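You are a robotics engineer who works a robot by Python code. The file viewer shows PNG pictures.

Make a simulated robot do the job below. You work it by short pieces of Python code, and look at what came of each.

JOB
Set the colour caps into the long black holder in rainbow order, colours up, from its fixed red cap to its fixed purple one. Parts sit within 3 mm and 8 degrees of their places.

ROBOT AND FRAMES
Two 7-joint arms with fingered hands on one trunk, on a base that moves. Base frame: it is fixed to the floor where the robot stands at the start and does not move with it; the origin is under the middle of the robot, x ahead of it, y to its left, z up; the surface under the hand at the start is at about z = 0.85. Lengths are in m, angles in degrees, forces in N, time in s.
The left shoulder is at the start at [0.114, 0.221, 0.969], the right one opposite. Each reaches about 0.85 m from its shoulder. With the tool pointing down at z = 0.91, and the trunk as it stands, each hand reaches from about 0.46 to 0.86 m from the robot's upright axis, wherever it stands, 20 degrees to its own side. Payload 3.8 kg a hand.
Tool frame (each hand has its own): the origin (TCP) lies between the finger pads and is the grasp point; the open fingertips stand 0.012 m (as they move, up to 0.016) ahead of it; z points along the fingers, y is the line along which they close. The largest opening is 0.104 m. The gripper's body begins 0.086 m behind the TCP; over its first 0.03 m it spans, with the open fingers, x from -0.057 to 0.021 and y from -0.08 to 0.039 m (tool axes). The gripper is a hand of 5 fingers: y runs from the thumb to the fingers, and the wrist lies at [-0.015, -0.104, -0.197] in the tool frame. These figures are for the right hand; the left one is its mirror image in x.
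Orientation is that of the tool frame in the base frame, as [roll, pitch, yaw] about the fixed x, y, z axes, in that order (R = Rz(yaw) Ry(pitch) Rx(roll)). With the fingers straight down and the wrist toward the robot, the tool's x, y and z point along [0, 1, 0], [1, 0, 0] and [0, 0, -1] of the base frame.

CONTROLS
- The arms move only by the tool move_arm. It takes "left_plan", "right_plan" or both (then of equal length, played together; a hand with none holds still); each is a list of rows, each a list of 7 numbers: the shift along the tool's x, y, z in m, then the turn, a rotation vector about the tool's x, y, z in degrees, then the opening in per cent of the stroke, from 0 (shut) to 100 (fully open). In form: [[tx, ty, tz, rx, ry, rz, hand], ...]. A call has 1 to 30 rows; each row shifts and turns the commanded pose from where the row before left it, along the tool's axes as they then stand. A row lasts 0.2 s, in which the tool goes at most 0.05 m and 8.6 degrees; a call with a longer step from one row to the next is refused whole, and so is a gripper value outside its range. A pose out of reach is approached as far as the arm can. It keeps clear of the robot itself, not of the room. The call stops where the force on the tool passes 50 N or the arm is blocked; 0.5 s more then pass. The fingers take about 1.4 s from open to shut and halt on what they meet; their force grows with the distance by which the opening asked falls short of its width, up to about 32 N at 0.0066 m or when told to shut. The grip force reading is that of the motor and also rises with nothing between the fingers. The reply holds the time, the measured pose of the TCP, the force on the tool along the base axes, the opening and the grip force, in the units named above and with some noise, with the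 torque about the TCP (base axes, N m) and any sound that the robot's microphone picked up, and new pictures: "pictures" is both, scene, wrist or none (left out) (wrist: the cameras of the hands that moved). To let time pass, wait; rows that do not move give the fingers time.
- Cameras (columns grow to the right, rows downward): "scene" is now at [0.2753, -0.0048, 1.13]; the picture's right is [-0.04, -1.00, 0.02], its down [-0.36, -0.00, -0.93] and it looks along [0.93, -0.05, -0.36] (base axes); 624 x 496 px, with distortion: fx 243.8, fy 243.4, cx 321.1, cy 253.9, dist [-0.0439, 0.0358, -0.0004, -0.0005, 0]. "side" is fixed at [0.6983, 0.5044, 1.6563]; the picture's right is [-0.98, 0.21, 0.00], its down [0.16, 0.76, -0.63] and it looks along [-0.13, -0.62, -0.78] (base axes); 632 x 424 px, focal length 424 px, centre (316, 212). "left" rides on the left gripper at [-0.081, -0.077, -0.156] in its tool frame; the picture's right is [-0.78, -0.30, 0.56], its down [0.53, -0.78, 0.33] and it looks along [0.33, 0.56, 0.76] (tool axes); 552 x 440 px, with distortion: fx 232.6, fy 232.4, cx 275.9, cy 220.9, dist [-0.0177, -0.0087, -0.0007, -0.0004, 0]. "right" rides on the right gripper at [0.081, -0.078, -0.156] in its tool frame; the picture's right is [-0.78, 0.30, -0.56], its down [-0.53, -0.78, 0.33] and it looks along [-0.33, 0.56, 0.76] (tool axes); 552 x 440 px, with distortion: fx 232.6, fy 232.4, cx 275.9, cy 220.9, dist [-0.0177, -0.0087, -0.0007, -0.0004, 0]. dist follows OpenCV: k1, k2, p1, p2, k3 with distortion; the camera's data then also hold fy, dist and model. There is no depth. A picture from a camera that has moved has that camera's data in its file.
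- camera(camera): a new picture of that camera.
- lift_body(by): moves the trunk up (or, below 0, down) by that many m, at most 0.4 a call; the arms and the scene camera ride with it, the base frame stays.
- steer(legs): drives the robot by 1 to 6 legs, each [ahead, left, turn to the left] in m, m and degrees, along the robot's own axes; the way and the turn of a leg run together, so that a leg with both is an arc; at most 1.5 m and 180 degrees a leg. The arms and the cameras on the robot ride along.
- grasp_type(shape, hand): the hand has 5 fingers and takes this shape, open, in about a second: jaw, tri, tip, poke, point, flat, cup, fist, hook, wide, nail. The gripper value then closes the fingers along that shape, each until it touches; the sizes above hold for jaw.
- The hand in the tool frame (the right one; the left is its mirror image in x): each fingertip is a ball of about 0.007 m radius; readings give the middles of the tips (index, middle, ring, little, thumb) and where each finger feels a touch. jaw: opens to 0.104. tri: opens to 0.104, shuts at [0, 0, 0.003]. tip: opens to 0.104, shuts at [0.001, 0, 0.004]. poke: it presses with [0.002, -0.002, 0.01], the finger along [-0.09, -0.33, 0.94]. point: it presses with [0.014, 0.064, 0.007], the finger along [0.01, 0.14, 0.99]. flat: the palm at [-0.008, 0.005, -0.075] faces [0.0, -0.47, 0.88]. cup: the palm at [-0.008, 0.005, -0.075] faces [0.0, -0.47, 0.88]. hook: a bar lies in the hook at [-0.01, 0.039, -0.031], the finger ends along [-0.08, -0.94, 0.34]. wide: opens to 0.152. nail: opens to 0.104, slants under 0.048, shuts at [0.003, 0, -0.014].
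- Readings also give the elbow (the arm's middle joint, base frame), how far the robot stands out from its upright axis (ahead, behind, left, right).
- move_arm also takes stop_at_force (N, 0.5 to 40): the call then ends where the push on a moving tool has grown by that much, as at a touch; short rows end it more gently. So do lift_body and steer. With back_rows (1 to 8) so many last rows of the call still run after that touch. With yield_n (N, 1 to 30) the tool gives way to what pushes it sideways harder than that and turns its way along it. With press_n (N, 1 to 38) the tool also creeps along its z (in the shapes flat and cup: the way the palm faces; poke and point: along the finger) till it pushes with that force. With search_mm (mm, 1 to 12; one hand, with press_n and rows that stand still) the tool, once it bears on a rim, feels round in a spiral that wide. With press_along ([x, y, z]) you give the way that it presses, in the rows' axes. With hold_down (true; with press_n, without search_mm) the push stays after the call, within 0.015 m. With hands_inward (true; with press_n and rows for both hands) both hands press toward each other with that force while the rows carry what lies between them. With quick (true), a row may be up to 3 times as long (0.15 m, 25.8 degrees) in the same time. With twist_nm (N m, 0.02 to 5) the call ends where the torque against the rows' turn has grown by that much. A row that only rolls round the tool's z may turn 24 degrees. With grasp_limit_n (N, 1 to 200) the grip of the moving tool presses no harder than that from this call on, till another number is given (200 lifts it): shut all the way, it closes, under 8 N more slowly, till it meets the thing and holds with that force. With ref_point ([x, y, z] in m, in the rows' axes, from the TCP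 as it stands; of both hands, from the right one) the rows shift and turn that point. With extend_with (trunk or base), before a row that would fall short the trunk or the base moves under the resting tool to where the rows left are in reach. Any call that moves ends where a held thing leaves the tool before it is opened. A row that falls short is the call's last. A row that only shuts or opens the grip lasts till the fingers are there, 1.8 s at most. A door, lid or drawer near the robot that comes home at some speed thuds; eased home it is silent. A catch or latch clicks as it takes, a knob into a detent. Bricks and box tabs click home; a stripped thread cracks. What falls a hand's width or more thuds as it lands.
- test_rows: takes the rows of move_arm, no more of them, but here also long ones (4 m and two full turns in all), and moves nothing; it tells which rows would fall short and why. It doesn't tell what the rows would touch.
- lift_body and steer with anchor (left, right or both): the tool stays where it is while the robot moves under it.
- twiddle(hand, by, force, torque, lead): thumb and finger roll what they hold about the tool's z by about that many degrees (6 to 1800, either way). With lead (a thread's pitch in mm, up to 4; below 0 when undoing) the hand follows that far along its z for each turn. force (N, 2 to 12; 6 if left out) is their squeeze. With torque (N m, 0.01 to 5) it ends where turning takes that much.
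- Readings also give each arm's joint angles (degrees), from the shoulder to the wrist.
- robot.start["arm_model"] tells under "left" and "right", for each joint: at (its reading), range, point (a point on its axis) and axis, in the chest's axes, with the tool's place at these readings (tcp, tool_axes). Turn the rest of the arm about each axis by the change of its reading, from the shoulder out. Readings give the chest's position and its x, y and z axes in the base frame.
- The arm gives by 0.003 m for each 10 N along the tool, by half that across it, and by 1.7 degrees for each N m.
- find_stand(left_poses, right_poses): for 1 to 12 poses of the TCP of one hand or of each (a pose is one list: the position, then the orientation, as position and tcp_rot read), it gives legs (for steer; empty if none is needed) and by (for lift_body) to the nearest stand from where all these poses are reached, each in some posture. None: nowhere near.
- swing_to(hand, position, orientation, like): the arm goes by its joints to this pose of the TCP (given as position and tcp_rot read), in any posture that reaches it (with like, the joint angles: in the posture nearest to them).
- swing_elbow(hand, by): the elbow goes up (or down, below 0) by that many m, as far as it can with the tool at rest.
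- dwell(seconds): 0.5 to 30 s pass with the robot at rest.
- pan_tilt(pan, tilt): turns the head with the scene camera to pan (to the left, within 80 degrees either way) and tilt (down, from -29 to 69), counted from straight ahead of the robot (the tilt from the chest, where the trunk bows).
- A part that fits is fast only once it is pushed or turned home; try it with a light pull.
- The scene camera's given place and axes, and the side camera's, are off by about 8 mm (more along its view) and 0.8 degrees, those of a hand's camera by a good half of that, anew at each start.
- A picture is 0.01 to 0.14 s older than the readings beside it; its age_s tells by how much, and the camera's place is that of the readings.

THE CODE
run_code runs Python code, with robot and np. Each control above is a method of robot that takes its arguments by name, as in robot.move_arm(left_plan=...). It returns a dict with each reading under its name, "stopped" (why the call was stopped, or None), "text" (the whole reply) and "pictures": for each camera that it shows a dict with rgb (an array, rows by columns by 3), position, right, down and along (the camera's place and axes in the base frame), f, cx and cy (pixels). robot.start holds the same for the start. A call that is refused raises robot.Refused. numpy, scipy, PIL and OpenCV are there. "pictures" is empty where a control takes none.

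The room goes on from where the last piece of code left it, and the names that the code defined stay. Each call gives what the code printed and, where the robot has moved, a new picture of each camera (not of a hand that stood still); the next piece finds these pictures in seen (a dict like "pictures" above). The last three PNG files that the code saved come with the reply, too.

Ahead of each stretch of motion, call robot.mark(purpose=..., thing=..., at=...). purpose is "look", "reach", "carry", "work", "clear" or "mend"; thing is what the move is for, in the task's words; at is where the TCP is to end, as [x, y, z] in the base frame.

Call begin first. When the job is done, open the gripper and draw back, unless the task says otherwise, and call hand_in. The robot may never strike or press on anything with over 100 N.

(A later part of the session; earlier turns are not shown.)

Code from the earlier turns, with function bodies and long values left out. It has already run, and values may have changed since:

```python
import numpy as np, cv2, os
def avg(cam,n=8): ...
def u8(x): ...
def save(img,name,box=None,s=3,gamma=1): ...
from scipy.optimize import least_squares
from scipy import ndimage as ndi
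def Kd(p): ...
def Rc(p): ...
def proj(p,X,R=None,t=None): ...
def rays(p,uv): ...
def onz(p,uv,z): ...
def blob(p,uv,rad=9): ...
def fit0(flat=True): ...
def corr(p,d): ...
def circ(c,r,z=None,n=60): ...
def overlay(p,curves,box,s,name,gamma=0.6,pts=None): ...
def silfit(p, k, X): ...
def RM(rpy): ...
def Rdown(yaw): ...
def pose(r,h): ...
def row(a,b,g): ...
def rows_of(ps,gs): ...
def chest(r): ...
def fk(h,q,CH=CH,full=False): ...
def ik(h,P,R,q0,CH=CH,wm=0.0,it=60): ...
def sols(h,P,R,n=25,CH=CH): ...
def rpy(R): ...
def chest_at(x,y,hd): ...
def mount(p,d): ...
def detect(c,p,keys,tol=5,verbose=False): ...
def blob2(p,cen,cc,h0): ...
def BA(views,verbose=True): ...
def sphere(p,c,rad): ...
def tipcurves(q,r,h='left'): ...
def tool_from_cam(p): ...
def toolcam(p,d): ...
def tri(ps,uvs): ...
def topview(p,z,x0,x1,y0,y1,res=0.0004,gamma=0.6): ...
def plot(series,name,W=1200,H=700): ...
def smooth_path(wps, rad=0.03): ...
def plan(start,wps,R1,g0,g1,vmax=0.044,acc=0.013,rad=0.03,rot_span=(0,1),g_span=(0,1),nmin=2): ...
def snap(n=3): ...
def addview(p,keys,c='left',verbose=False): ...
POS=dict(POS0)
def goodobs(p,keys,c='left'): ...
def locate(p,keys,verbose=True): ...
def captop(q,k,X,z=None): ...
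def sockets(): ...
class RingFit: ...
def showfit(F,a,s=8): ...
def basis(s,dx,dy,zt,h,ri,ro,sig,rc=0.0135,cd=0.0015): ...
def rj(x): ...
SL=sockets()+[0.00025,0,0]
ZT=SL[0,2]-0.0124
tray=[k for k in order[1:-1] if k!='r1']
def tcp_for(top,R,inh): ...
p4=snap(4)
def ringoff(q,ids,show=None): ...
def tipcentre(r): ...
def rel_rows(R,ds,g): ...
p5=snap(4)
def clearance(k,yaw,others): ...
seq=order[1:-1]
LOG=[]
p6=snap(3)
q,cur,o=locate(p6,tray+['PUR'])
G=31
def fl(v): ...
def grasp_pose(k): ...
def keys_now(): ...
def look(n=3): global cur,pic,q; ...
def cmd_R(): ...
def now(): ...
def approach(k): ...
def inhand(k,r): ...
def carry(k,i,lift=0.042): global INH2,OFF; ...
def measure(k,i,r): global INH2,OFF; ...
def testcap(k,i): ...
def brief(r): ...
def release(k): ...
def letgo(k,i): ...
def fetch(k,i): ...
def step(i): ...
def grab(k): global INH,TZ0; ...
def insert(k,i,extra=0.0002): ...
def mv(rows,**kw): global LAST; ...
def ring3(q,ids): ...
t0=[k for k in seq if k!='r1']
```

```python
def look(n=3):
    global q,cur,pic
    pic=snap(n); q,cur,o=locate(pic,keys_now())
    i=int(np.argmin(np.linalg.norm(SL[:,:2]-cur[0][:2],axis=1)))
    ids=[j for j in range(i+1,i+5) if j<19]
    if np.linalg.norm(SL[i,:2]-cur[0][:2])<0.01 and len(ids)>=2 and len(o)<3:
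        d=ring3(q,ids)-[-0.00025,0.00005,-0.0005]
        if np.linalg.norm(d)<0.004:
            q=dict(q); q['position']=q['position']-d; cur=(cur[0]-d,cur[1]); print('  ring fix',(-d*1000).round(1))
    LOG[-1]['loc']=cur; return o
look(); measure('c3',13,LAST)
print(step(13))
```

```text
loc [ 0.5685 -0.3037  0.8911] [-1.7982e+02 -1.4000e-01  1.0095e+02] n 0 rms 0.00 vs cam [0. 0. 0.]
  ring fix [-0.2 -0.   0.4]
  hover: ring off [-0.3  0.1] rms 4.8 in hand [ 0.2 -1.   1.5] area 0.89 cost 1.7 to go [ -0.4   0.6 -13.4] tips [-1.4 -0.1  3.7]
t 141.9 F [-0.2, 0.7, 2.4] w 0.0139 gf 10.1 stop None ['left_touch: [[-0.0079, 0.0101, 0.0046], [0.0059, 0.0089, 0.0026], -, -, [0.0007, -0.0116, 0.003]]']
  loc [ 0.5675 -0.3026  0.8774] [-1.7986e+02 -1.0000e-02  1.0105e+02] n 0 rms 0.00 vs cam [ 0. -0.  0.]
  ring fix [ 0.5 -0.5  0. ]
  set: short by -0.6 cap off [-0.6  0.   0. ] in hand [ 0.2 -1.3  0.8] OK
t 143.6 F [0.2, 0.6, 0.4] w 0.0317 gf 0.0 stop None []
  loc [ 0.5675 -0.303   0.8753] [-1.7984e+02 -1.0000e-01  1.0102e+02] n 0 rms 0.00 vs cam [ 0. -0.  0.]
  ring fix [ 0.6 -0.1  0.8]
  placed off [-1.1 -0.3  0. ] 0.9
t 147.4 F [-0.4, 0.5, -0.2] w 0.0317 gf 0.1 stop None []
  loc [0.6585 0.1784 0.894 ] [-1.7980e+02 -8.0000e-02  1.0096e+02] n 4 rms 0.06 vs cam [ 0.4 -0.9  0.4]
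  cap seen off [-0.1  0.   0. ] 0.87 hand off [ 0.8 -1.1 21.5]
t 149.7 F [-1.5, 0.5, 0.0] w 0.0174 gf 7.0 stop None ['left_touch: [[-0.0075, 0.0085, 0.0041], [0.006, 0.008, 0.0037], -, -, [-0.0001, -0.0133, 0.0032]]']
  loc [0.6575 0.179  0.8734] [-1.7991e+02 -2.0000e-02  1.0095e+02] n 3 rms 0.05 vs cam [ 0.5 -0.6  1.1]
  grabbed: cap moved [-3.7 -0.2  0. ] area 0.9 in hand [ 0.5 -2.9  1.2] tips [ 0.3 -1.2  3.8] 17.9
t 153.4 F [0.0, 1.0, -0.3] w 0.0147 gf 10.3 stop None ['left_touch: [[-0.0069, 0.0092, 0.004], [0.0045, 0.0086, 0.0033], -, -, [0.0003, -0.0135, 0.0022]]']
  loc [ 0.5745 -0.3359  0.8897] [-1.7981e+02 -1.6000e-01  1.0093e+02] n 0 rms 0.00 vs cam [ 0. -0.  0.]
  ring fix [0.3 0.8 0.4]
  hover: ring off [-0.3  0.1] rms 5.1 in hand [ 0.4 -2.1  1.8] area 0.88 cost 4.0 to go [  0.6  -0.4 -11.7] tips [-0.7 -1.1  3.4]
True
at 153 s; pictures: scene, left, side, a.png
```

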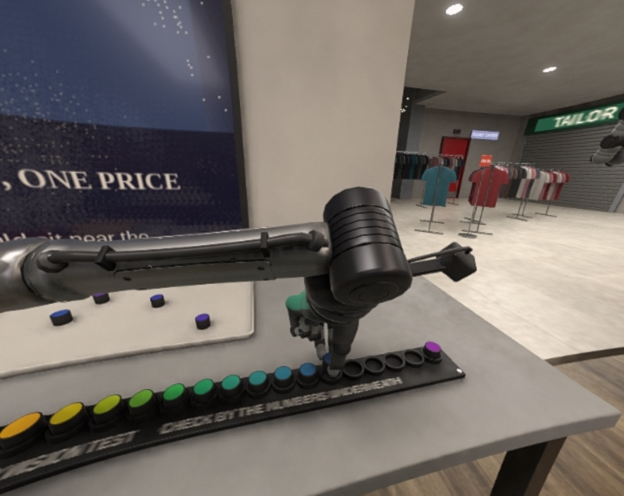

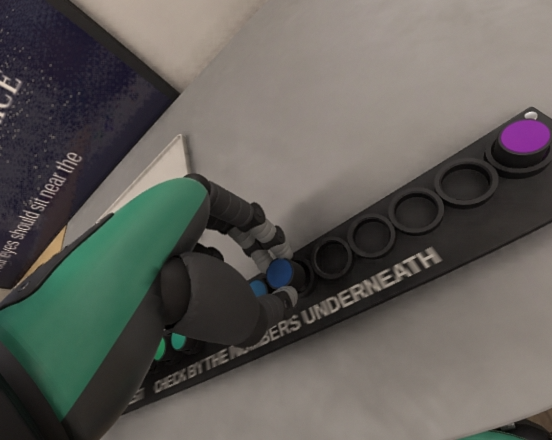

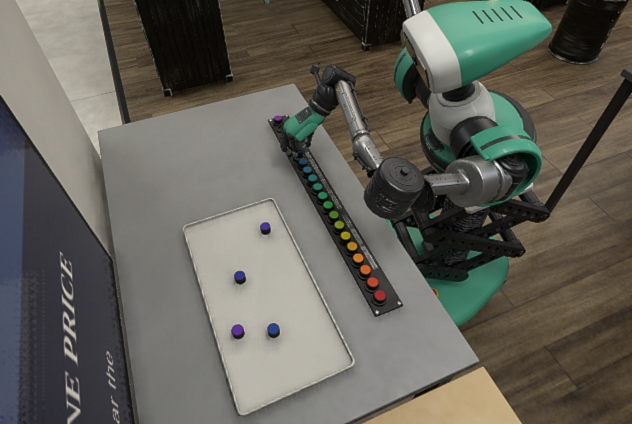

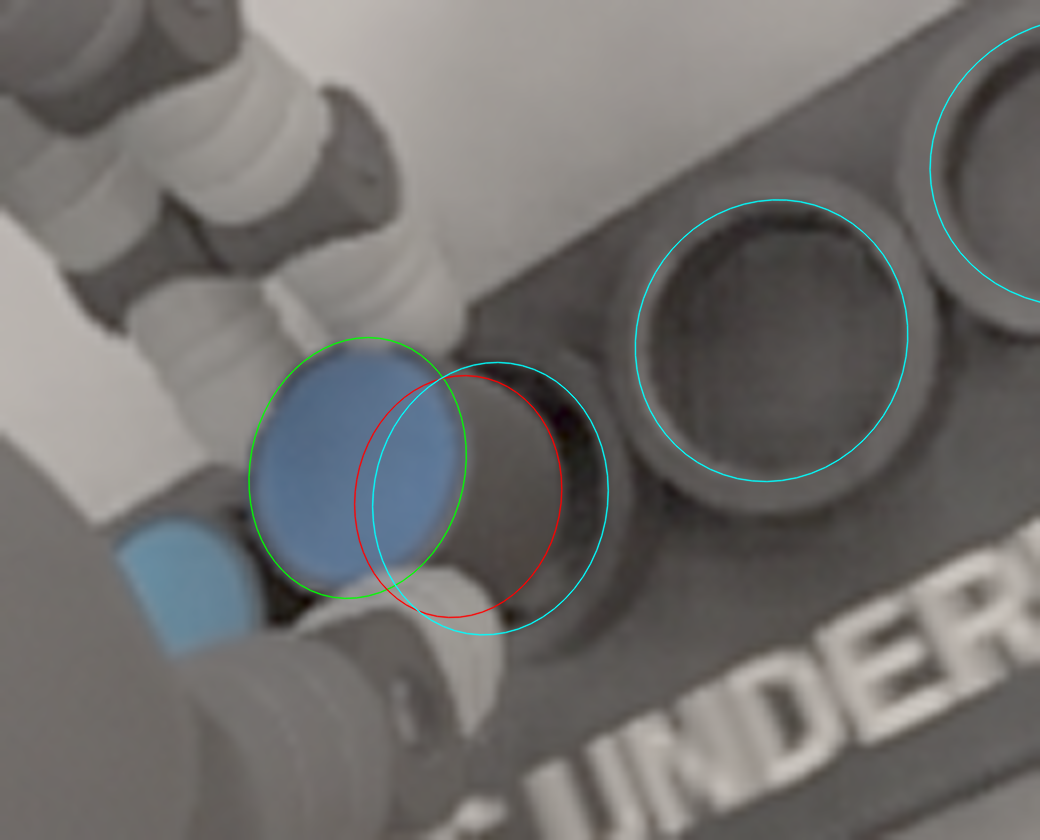

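```python
print(step(14))
```

```text
t 154.6 F [-0.3, 0.7, 1.5] w 0.0147 gf 10.2 stop None ['left_touch: [[-0.0065, 0.009, 0.0032], [0.0056, 0.0089, 0.0026], -, -, [-0.0004, -0.013, 0.0033]]']
  loc [ 0.575  -0.3369  0.8775] [-1.7983e+02 -1.1000e-01  1.0097e+02] n 0 rms 0.00 vs cam [ 0. -0.  0.]
  ring fix [0.6 0.7 0.6]
  set: short by -0.2 cap off [-0.2 -0.6  0. ] in hand [ 0.5 -2.1  1.6] OK
t 156.3 F [0.5, -1.3, 0.3] w 0.0331 gf 0.0 stop None []
  loc [ 0.5745 -0.3373  0.8778] [-1.7988e+02 -1.6000e-01  1.0092e+02] n 0 rms 0.00 vs cam [ 0. -0.  0.]
  ring fix [0.4 1.1 0.3]
  placed off [-0.6 -0.6  0. ] 0.9
t 160.0 F [-0.3, 0.2, -0.9] w 0.0331 gf 0.1 stop None []
  loc [0.7113 0.1427 0.8938] [-1.7985e+02 -8.0000e-02  1.0100e+02] n 3 rms 0.10 vs cam [-0.3  0.2  0.7]
  cap seen off [-0.1 -0.   0. ] 0.89 hand off [ 1.3 -0.  21.3]
t 162.7 F [0.1, -0.2, 0.1] w 0.0175 gf 10.0 stop None ['left_touch: [[-0.0075, 0.0121, 0.0043], [0.0054, 0.0111, 0.0038], -, -, [-0.0004, -0.01, 0.0034]]']
  loc [0.7098 0.1426 0.8723] [-1.7986e+02 -3.0000e-02  1.0107e+02] n 2 rms 0.06 vs cam [ 0.5 -0.1  0.6]
  grabbed: cap moved [-0.  -0.2  0. ] area 0.89 in hand [-0.6  0.7  0. ] tips [-2.2  1.1  3.9] 17.9
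t 166.5 F [0.8, 0.8, 0.0] w 0.0179 gf 10.1 stop None ['left_touch: [[-0.0079, 0.0122, 0.0037], [0.006, 0.0102, 0.0039], -, -, [-0.0001, -0.01, 0.0033]]']
  loc [ 0.5802 -0.367   0.8895] [-1.7987e+02 -8.0000e-02  1.0102e+02] n 1 rms 0.02 vs cam [ 1.3 -0.8  0.6]
  ring fix [-0.   0.  -0.4]
  hover: ring off [-0.4  0. ] rms 5.1 in hand [-0.6  0.9 -0.1] area 0.89 cost 0.6 to go [ -1.8  -0.5 -12.5] tips [-2.1  1.4  2.8]
True
at 167 s; pictures: scene, left, side, a.png
```

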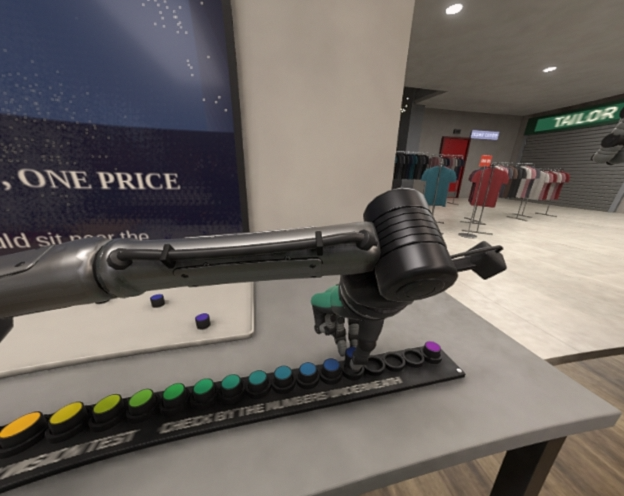

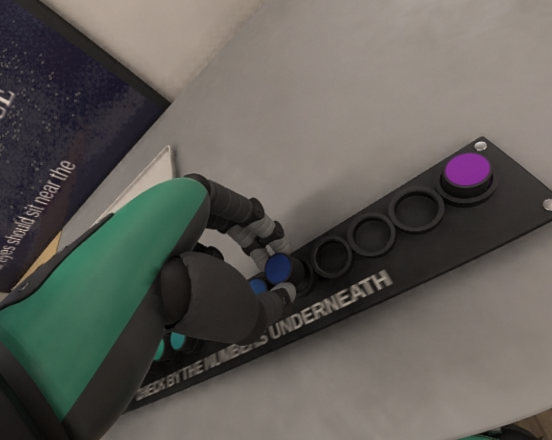

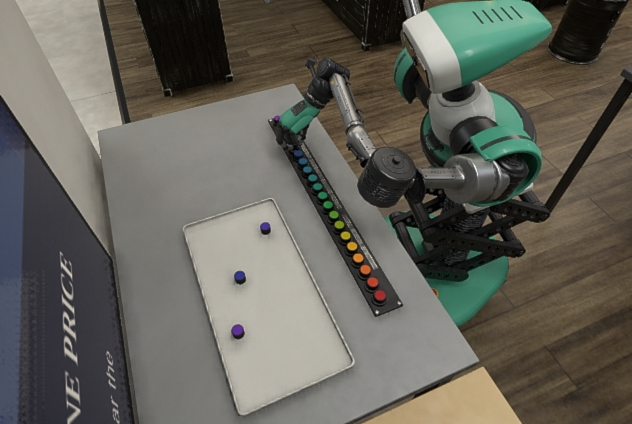

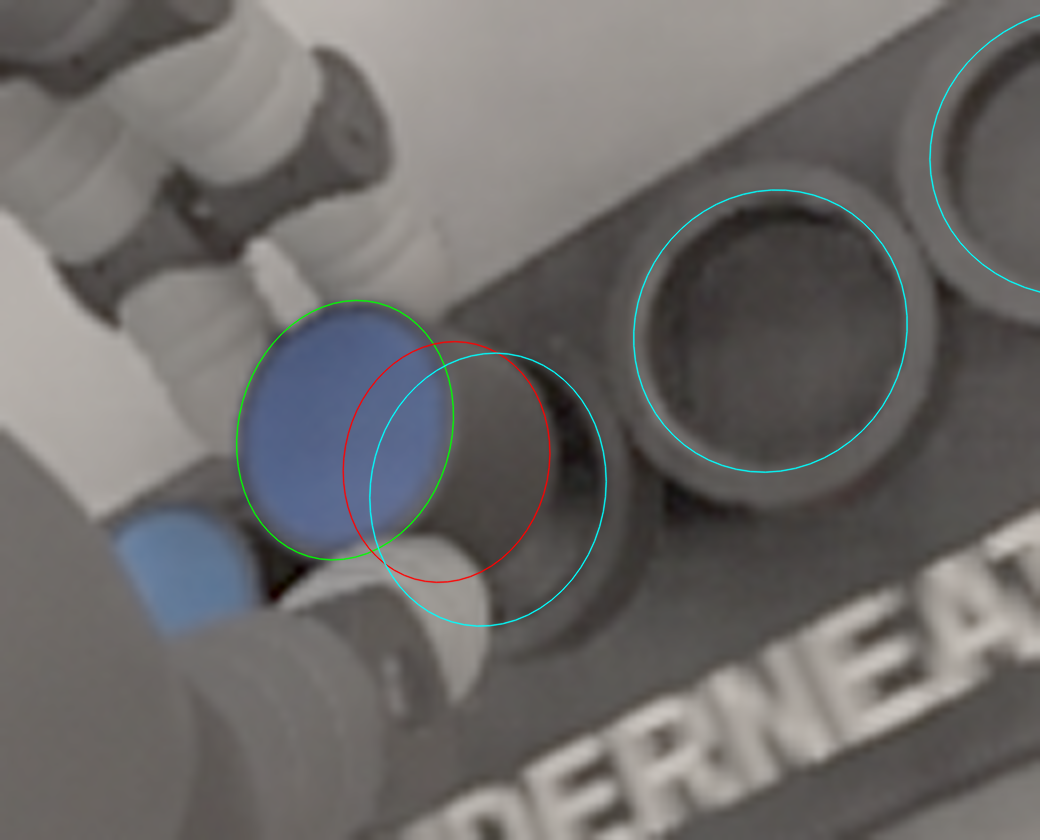

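```python
print(step(15))
```

```text
t 168.0 F [1.7, 0.8, 0.1] w 0.0175 gf 10.1 stop None ['left_touch: [[-0.0079, 0.0127, 0.0052], [0.0044, 0.0112, 0.0053], -, -, [-0.0009, -0.01, 0.003]]']
  loc [ 0.5775 -0.3671  0.8786] [-1.7997e+02 -1.3000e-01  1.0107e+02] n 1 rms 0.03 vs cam [1.5 1.1 0.9]
  ring fix [-0.   0.  -0.5]
  set: short by 1.6 cap off [-0.3  1.   0. ] in hand [-0.3  1.9  1.5] OK
t 169.7 F [-0.6, 1.0, 0.0] w 0.0333 gf 0.1 stop None []
  loc [ 0.5772 -0.3674  0.8788] [-1.7990e+02 -1.3000e-01  1.0105e+02] n 1 rms 0.03 vs cam [1.6 1.2 1. ]
  ring fix [-0.   0.  -0.4]
  placed off [-1.2 -0.4  0. ] 0.9
t 173.0 F [0.1, -0.7, 0.0] w 0.0333 gf 0.0 stop None []
  loc [0.7642 0.0077 0.8936] [1.7986e+02 5.0000e-02 1.0094e+02] n 1 rms 0.04 vs cam [2.1 0.2 1.1]
  cap seen off [-0. -0.  0.] 0.89 hand off [ 0.7 -0.8 21.2]
t 175.2 F [-0.9, -0.5, 0.4] w 0.0202 gf 0.1 stop None ['left_touch: [-, [0.0044, 0.0051, 0.0041], -, -, [-0.0012, -0.0133, 0.0038]]']
  loc [0.7625 0.0079 0.873 ] [-180.     -0.    101.05] n 0 rms 0.00 vs cam [ 0. -0.  0.]
  grabbed: cap moved [-4.7 -2.4  0. ] area 0.94 in hand [-1.6 -3.5  0.8] tips [-10.8  -2.4   3.6] 22.3
CHECK grab
False
at 175 s; pictures: scene, left, side
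```

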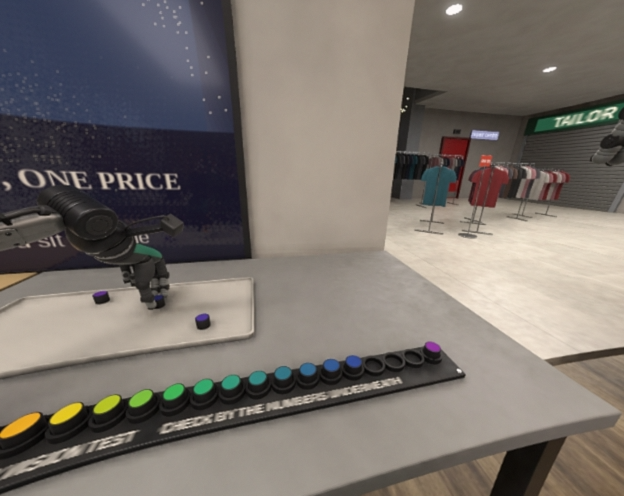

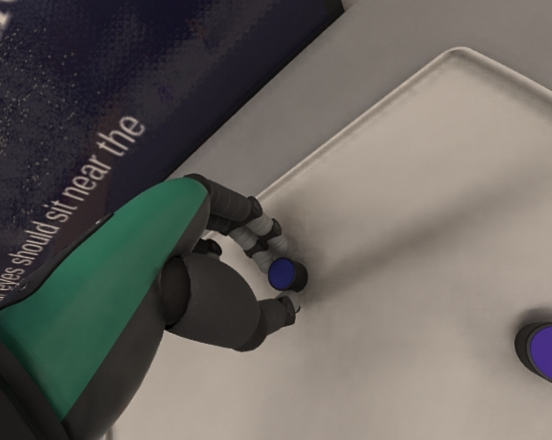

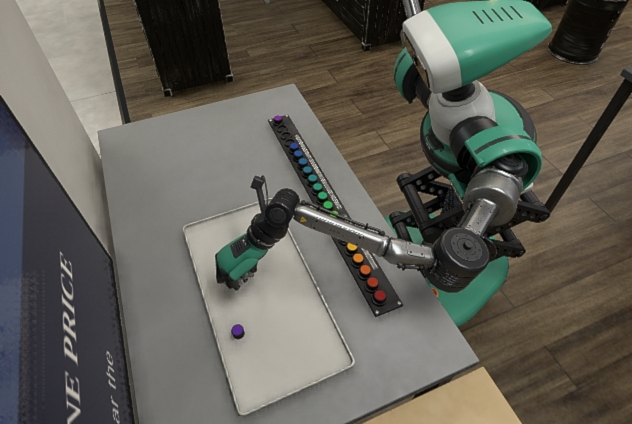

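```python
r=mv([[0,0,0,0,0,0,0],[0,0,0,0,0,0,0]]); look(); k='in'
X,ar=captop(q,k,POS[k]+[-0.003,-0.001,0]); INH=cur[1].T@(X-cur[0]); tc,rad=tipcentre(r); TZ0=tc[2]
print(ar,INH*1000,tc*1000,rad,r['left_fingertips'])
overlay(q,[(circ(X,0.0117),(0,255,0)),(circ(X,0.0117,X[2]-0.0183),(255,0,0))],(235,215,345,325),9,'a.png',gamma=0.5)
```

```text
t 176.1 F [0.3, -0.7, -0.5] w 0.0171 gf 6.9 stop None ['left_touch: [[-0.0064, 0.0103, 0.0038], [0.0039, 0.0048, 0.0033], -, -, [-0.0003, -0.0111, 0.0027]]']
  loc [0.7625 0.0079 0.873 ] [-180.     -0.    101.05] n 0 rms 0.00 vs cam [ 0. -0.  0.]
0.9122053925152309 [-3.51180238 -1.33655237  0.75892091] [-6.85848896 -1.61697793  2.63333333] 0.017368862266758024 [[-0.0082, 0.0157, 0.0027], [0.0078, 0.0077, 0.0035], [0.0252, -0.0067, -0.0609], [0.0358, -0.008, -0.0659], [-0.0003, -0.0177, 0.0017]]
at 176 s; pictures: scene, left, side, a.png
```

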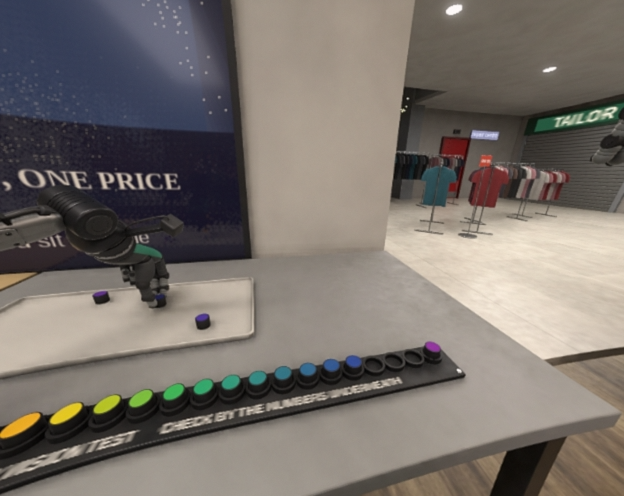

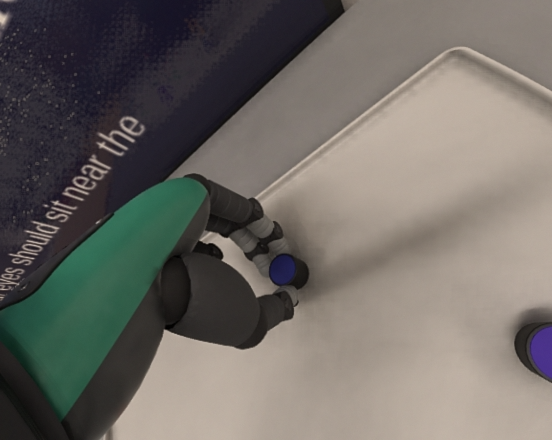

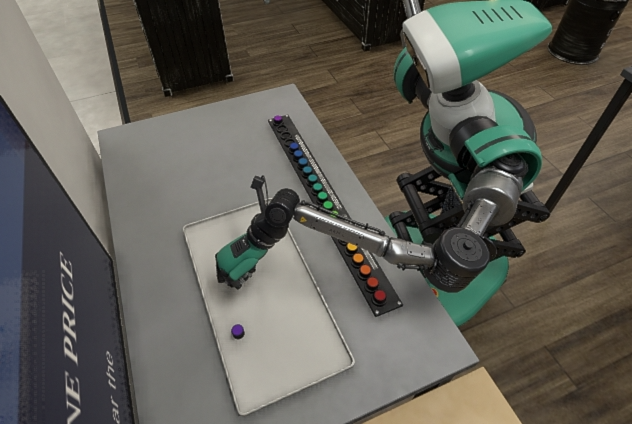

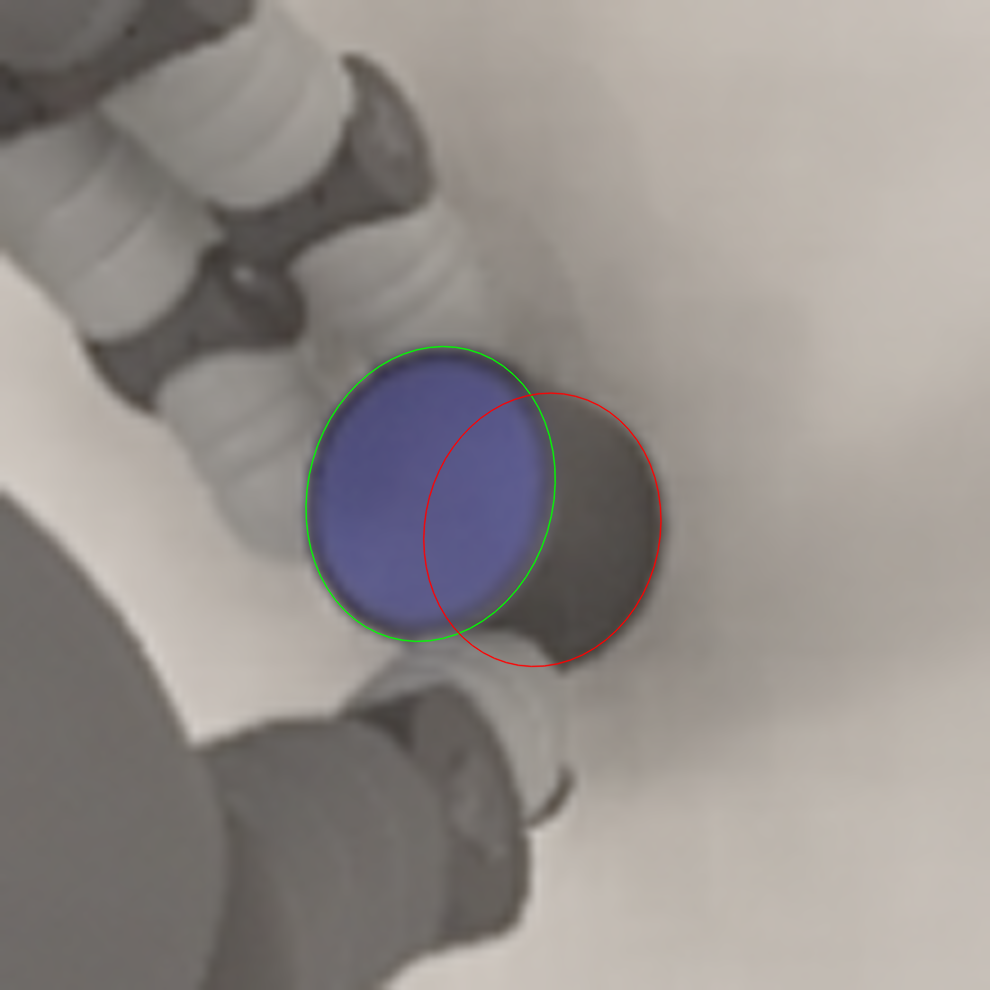

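```python
robot.mark(purpose='mend',thing='indigo colour cap (off-centre in the pinch)',at=fl(cur[0]+cur[1]@[-0.0027,-0.0013,0]))
r=mv([[-0.0005,0,0,0,0,0,30],[-0.001,-0.0005,0,0,0,0,30]]); look()
X,ar=captop(q,'in',X); a=cur[1].T@(X-cur[0]); print(ar,a*1000,r['left_fingertips'])
d=a-[-0.0008,0.0,0.0005]
if np.linalg.norm(d)<0.006:
    r=mv([[*fl(d),0,0,0,30],[0,0,0,0,0,0,26],[0,0,0,0,0,0,23],[0,0,0,0,0,0,0]],grasp_limit_n=10); look()
    X,ar=captop(q,'in',X); INH=cur[1].T@(X-cur[0]); tc,rad=tipcentre(r); TZ0=tc[2]
    print(ar,INH*1000,tc*1000,rad,r['left_fingertips'])
overlay(q,[(circ(X,0.0117),(0,255,0)),(circ(X,0.0117,X[2]-0.0183),(255,0,0))],(235,215,345,325),9,'a.png',gamma=0.5)
```

```text
t 177.7 F [-0.2, -0.7, 0.3] w 0.0316 gf 0.0 stop None []
  loc [0.7624 0.0079 0.8714] [1.7985e+02 5.0000e-02 1.0107e+02] n 0 rms 0.00 vs cam [ 0. -0.  0.]
0.8785300261822433 [-4.12577196 -1.36331201 -0.8048051 ] [[-0.0092, 0.0223, 0.0031], [0.0094, 0.0231, 0.0038], [0.0247, -0.0071, -0.056], [0.036, -0.0078, -0.0615], [-0.0005, -0.0234, 0.0027]]
t 179.4 F [0.8, 0.2, -0.6] w 0.0181 gf 6.7 stop None ['left_touch: [[-0.0066, 0.0107, 0.0038], [0.0058, 0.0101, 0.0041], -, -, [-0.0008, -0.0116, 0.0031]]']
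  loc [0.7627 0.0045 0.8742] [1.7993e+02 4.0000e-02 1.0094e+02] n 0 rms 0.00 vs cam [ 0. -0.  0.]
0.8780406618007751 [ 0.16033164 -0.58657759  1.98618948] [-1.69508123  0.130951    3.36666667] 0.018363631657346682 [[-0.0094, 0.0168, 0.0037], [0.0088, 0.0152, 0.0036], [0.0247, -0.0071, -0.056], [0.036, -0.0078, -0.0615], [-0.0006, -0.0182, 0.0028]]
at 179 s; pictures: scene, left, side, a.png
```

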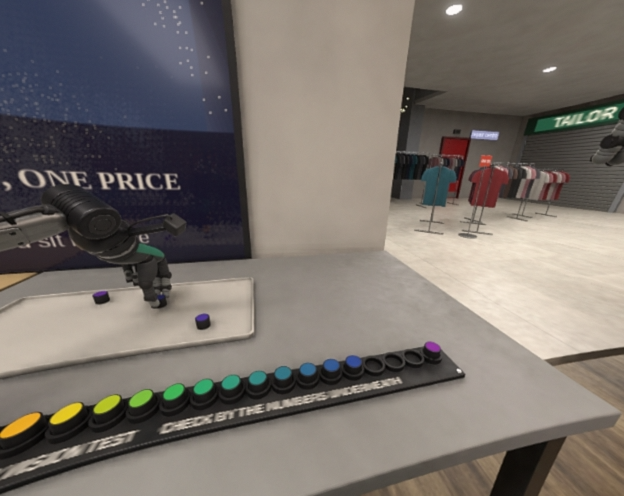

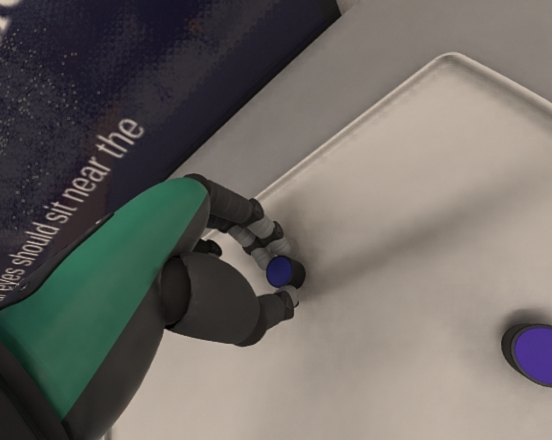

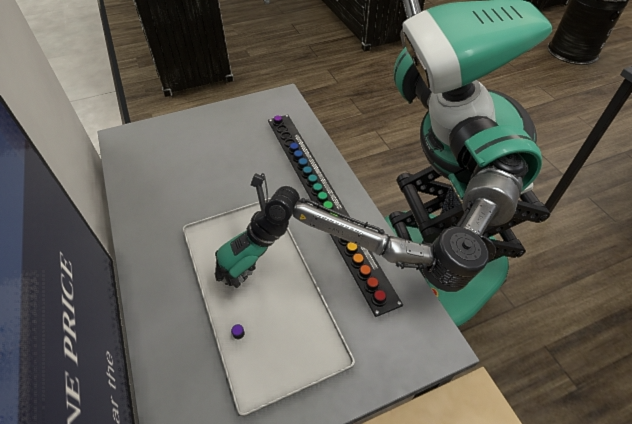

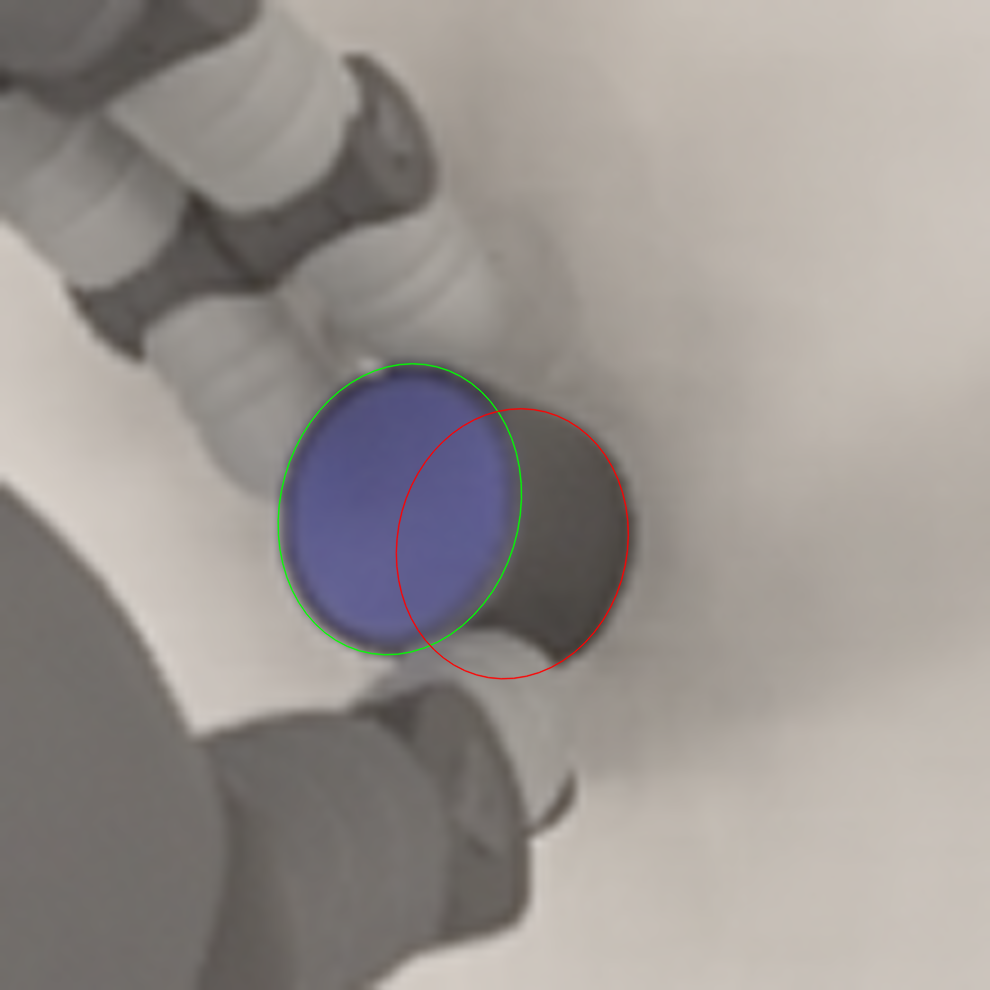

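```python
INH=np.array([-0.0002,-0.0009,0.0013])
def inhand(k,r):
    tc,rad=tipcentre(r); z0=INH[2]+0.5*(tc[2]-TZ0)+0.5*0.0009
    zs=z0+np.arange(-0.004,0.0041,0.0002); X1,ar=captop(q,k,cur[0]+cur[1]@[INH[0],INH[1],z0])
    a=cur[1].T@(X1-cur[0]); c=cur[1].T@(q['position']-cur[0]); cand=c+np.outer((zs-c[2])/(a[2]-c[2]),a-c)
    pr=np.array([INH[0]*.9,INH[1]*.6+0.0003,z0]); cost=(((cand-pr)/[0.0006,0.0006,0.0006])**2).sum(1)
    return cand[cost.argmin()],ar,cost.min()
r=carry('in',16)
```

```text
t 183.0 F [-1.0, 0.6, 0.0] w 0.0183 gf 6.8 stop None ['left_touch: [[-0.0076, 0.0116, 0.004], [0.0047, 0.0107, 0.0028], -, -, [-0.0007, -0.0093, 0.0035]]']
  loc [ 0.5864 -0.3994  0.8904] [1.7986e+02 6.0000e-02 1.0097e+02] n 1 rms 0.02 vs cam [ 0.8 -0.1  0.3]
  ring fix [ 0.1  0.3 -1.1]
  hover: ring off [-0.4 -0. ] rms 4.6 in hand [-0.5  0.7  1.3] area 0.88 cost 3.3 to go [ -1.7  -0.9 -11.3] tips [-3.   0.9  3.4]
at 183 s; pictures: scene, left, side, a.png
```

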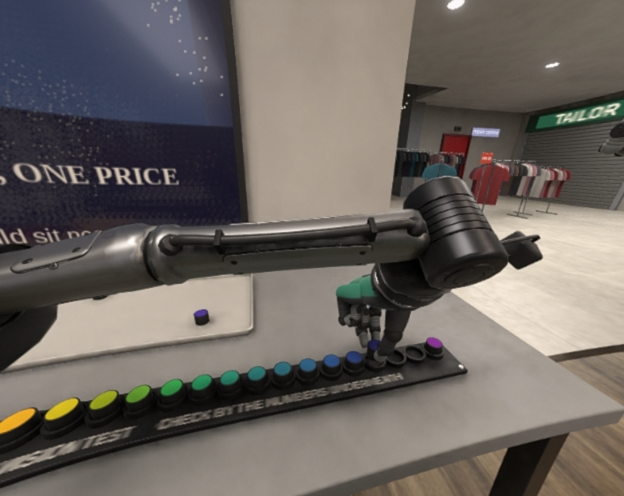

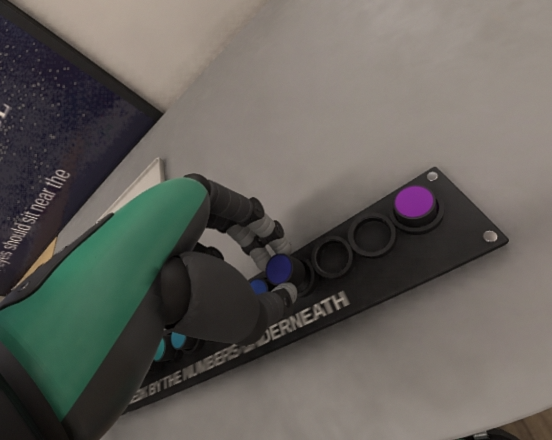

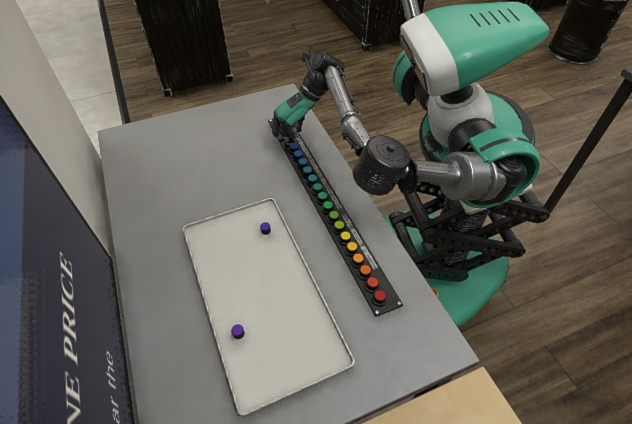

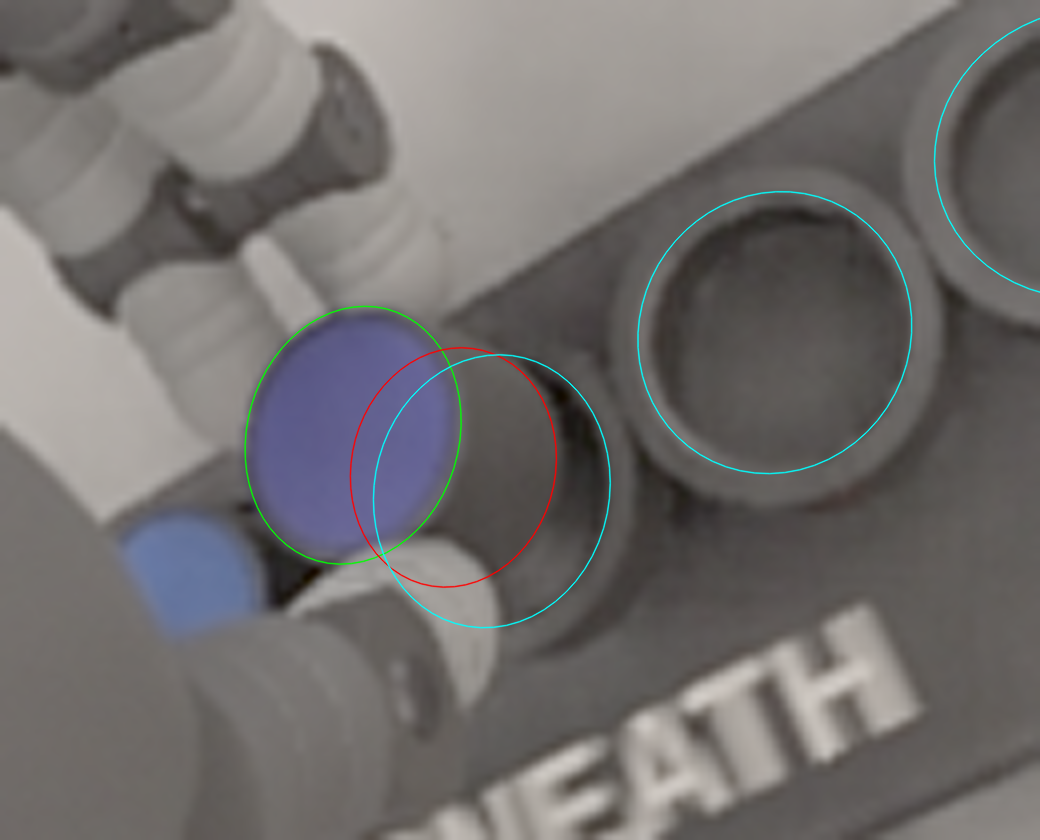

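```python
INH0=np.array([-0.0007,0.0002,0])
def grab(k):
    global INH,TZ0
    P,R=grasp_pose(k); d=P-cur[0]; d[2]=-(0.021+0.45*(-d[2]-0.021)); d[:2]*=0.7
    rows=rel_rows(cmd_R(),[[d[0]*.6,d[1]*.6,d[2]*.27],[d[0]*.4,d[1]*.4,d[2]*.48],[0,0,d[2]*.25]],G)+[[0,0,0,0,0,0,26],[0,0,0,0,0,0,23],[0,0,0,0,0,0,0]]
    r=mv(rows,grasp_limit_n=10); tray.remove(k); look()
    X,ar=captop(q,k,POS[k]); INH=cur[1].T@(X-cur[0]); tc,rad=tipcentre(r); TZ0=tc[2]
    print('  grabbed: cap moved',((X-POS[k])*1000).round(1),'area',round(ar,2),'in hand',(INH*1000).round(1),'tips',(tc*1000).round(1),round(rad*1000,1))
    return r
print(step(16))
```

```text
t 184.4 F [0.8, 1.2, 0.9] w 0.0182 gf 7.5 stop None ['left_touch: [[-0.0066, 0.0123, 0.0039], [0.0053, 0.0108, 0.0029], -, -, [-0.0013, -0.0103, 0.0035]]']
  loc [ 0.5847 -0.4006  0.8797] [ 1.7989e+02 -1.0000e-02  1.0101e+02] n 1 rms 0.02 vs cam [0.5 1.2 0.4]
  ring fix [-0.5  0.5 -0.1]
  set: short by 1.6 cap off [0.1 1.  0. ] in hand [0.5 1.9 3. ] OK
t 186.1 F [-0.6, 0.1, 0.4] w 0.0321 gf 0.0 stop None []
  loc [ 0.5848 -0.4015  0.8794] [1.7990e+02 1.0000e-02 1.0097e+02] n 1 rms 0.02 vs cam [0.6 0.8 0.4]
  ring fix [-0.4  0.4 -0.1]
  placed off [-1.1 -0.7  0. ] 0.9
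t 189.0 F [0.3, 0.1, -0.1] w 0.0322 gf 0.0 stop None []
  loc [ 0.6926 -0.112   0.8926] [ 1.7975e+02 -5.0000e-02  1.0102e+02] n 1 rms 0.01 vs cam [0.3 0.  0.1]
  cap seen off [-0. -0.  0.] 0.89 hand off [-0.2 -0.4 20.2]
t 191.4 F [-0.3, 1.3, 0.1] w 0.0198 gf 7.2 stop None ['left_touch: [[-0.0067, 0.0118, 0.0036], [0.0048, 0.0121, 0.0034], -, -, [-0.0001, -0.0099, 0.0034]]']
  loc [ 0.6933 -0.1123  0.8722] [1.7988e+02 6.0000e-02 1.0092e+02] n 0 rms 0.00 vs cam [ 0. -0.  0.]
  grabbed: cap moved [0.9 0.1 0. ] area 0.88 in hand [-0.   0.7 -0.1] tips [0.4 1.7 3.2] 17.2
t 194.3 F [0.2, 0.5, 0.2] w 0.0182 gf 6.8 stop None ['left_touch: [[-0.0071, 0.012, 0.0046], [0.0053, 0.0099, 0.0026], -, -, [-0.0013, -0.0098, 0.0036]]']
  loc [ 0.5897 -0.4321  0.8903] [ 1.7989e+02 -4.0000e-02  1.0083e+02] n 1 rms 0.03 vs cam [ 1.8 -0.3  0.7]
  hover: ring off [ 0.  -0.2] rms 3.5 in hand [-0.4  1.   0.6] area 0.89 cost 0.6 to go [  1.6  -0.6 -13.1] tips [0.4 1.7 3.6]
True
at 194 s; pictures: scene, left, side, a.png
```

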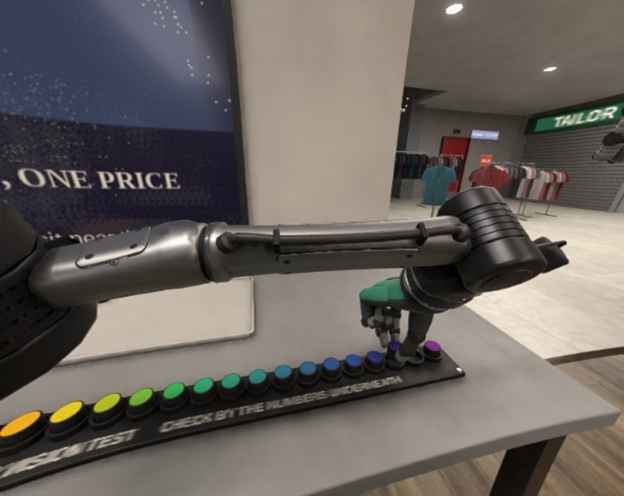

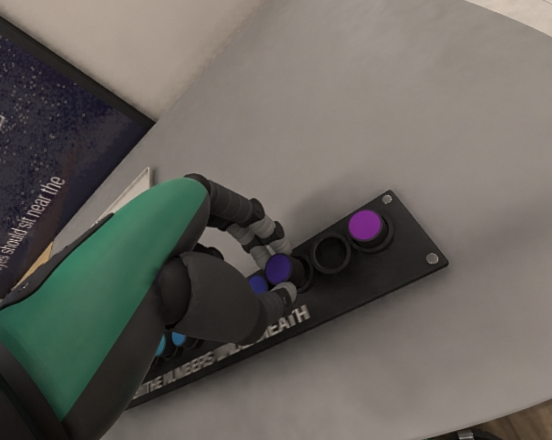

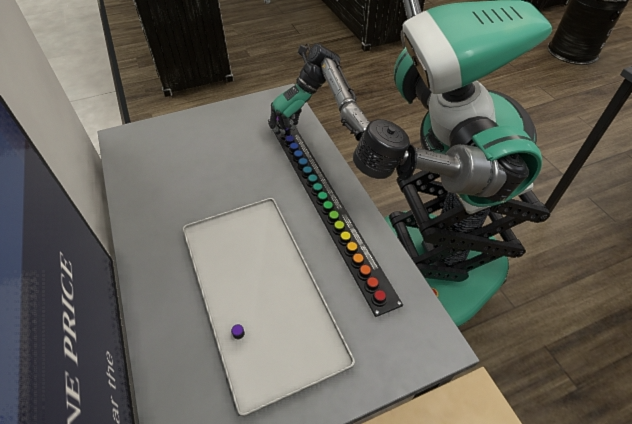

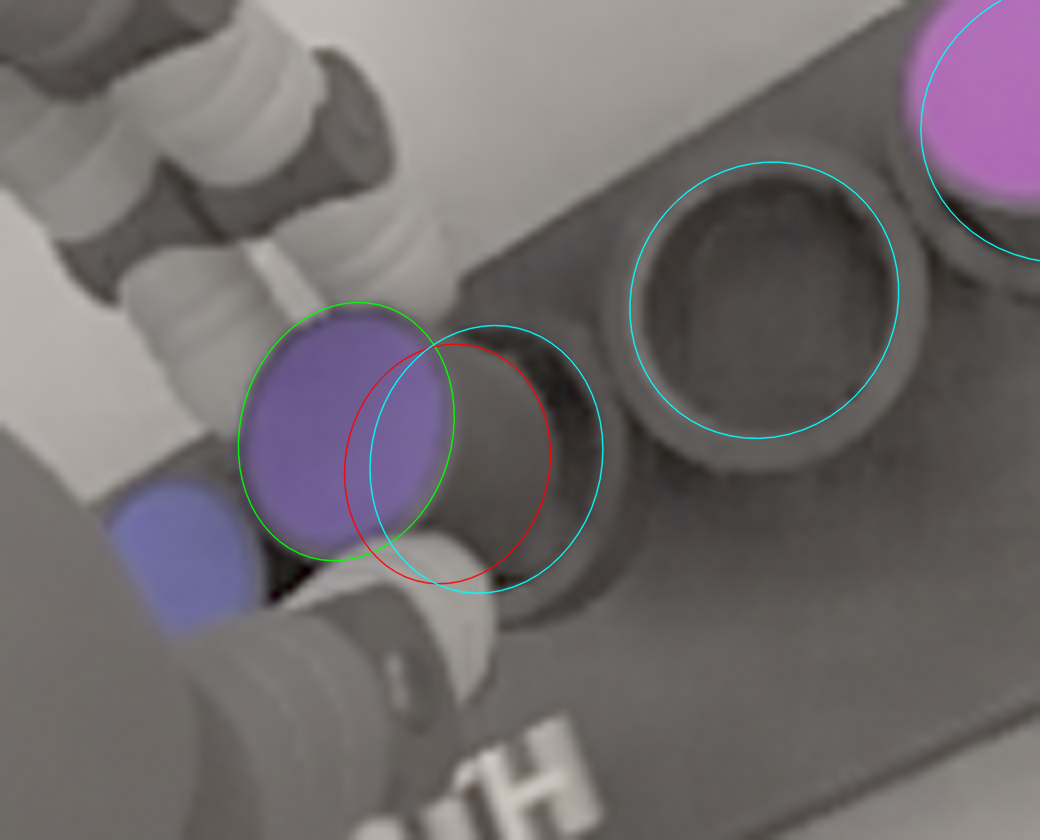

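```python
print(step(17))
```

```text
t 195.7 F [-0.8, -0.2, -0.4] w 0.0179 gf 6.7 stop None ['left_touch: [[-0.0067, 0.0113, 0.0037], [0.0058, 0.0109, 0.0039], -, -, [-0.0008, -0.01, 0.0026]]']
  loc [ 0.5927 -0.4328  0.8774] [ 1.7985e+02 -2.0000e-02  1.0093e+02] n 1 rms 0.02 vs cam [ 0.6 -0.7  0.1]
  set: short by 0.2 cap off [ 1.  -0.1  0. ] in hand [-0.1  0.6  0.9] OK
t 197.5 F [-0.8, -0.2, -0.3] w 0.0305 gf 0.1 stop None []
  loc [ 0.5932 -0.4327  0.8773] [ 1.7987e+02 -2.0000e-02  1.0094e+02] n 1 rms 0.02 vs cam [ 0.6 -0.6  0.1]
  placed off [ 0.3 -0.1  0. ] 0.89
t 202.3 F [-0.8, 0.0, -0.3] w 0.0306 gf 0.1 stop None []
  loc [0.7792 0.1307 0.8933] [ 1.7994e+02 -3.0000e-02  1.0097e+02] n 1 rms 0.01 vs cam [ 0.  -0.2 -0.1]
  cap seen off [0. 0. 0.] 0.88 hand off [ 0.  -0.3 20.9]
t 204.6 F [0.2, 0.2, 0.5] w 0.0207 gf 7.2 stop None ['left_touch: [[-0.0071, 0.0131, 0.0038], [0.0052, 0.0113, 0.0026], -, -, [-0.0025, -0.0097, 0.0014]]']
  loc [0.7786 0.1304 0.8733] [1.7985e+02 5.0000e-02 1.0087e+02] n 0 rms 0.00 vs cam [ 0. -0.  0.]
  grabbed: cap moved [0.4 0.7 0. ] area 0.88 in hand [0.4 1.4 1.1] tips [-2.2  2.8  3. ] 17.2
t 208.8 F [0.2, 0.3, -0.3] w 0.0184 gf 7.2 stop None ['left_touch: [[-0.0074, 0.0114, 0.0042], [0.0059, 0.0097, 0.0034], -, -, [-0.0017, -0.0116, 0.003]]']
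  loc [ 0.5987 -0.4651  0.8906] [ 1.7990e+02 -6.0000e-02  1.0096e+02] n 1 rms 0.01 vs cam [0.2 0.5 0.3]
  hover: ring off [0. 0.] rms 0 in hand [0.5 0.9 1.7] area 0.91 cost 0.3 to go [ -0.9  -0.6 -12.3] tips [-1.1  0.8  3.3]
True
at 209 s; pictures: scene, left, side, a.png
```

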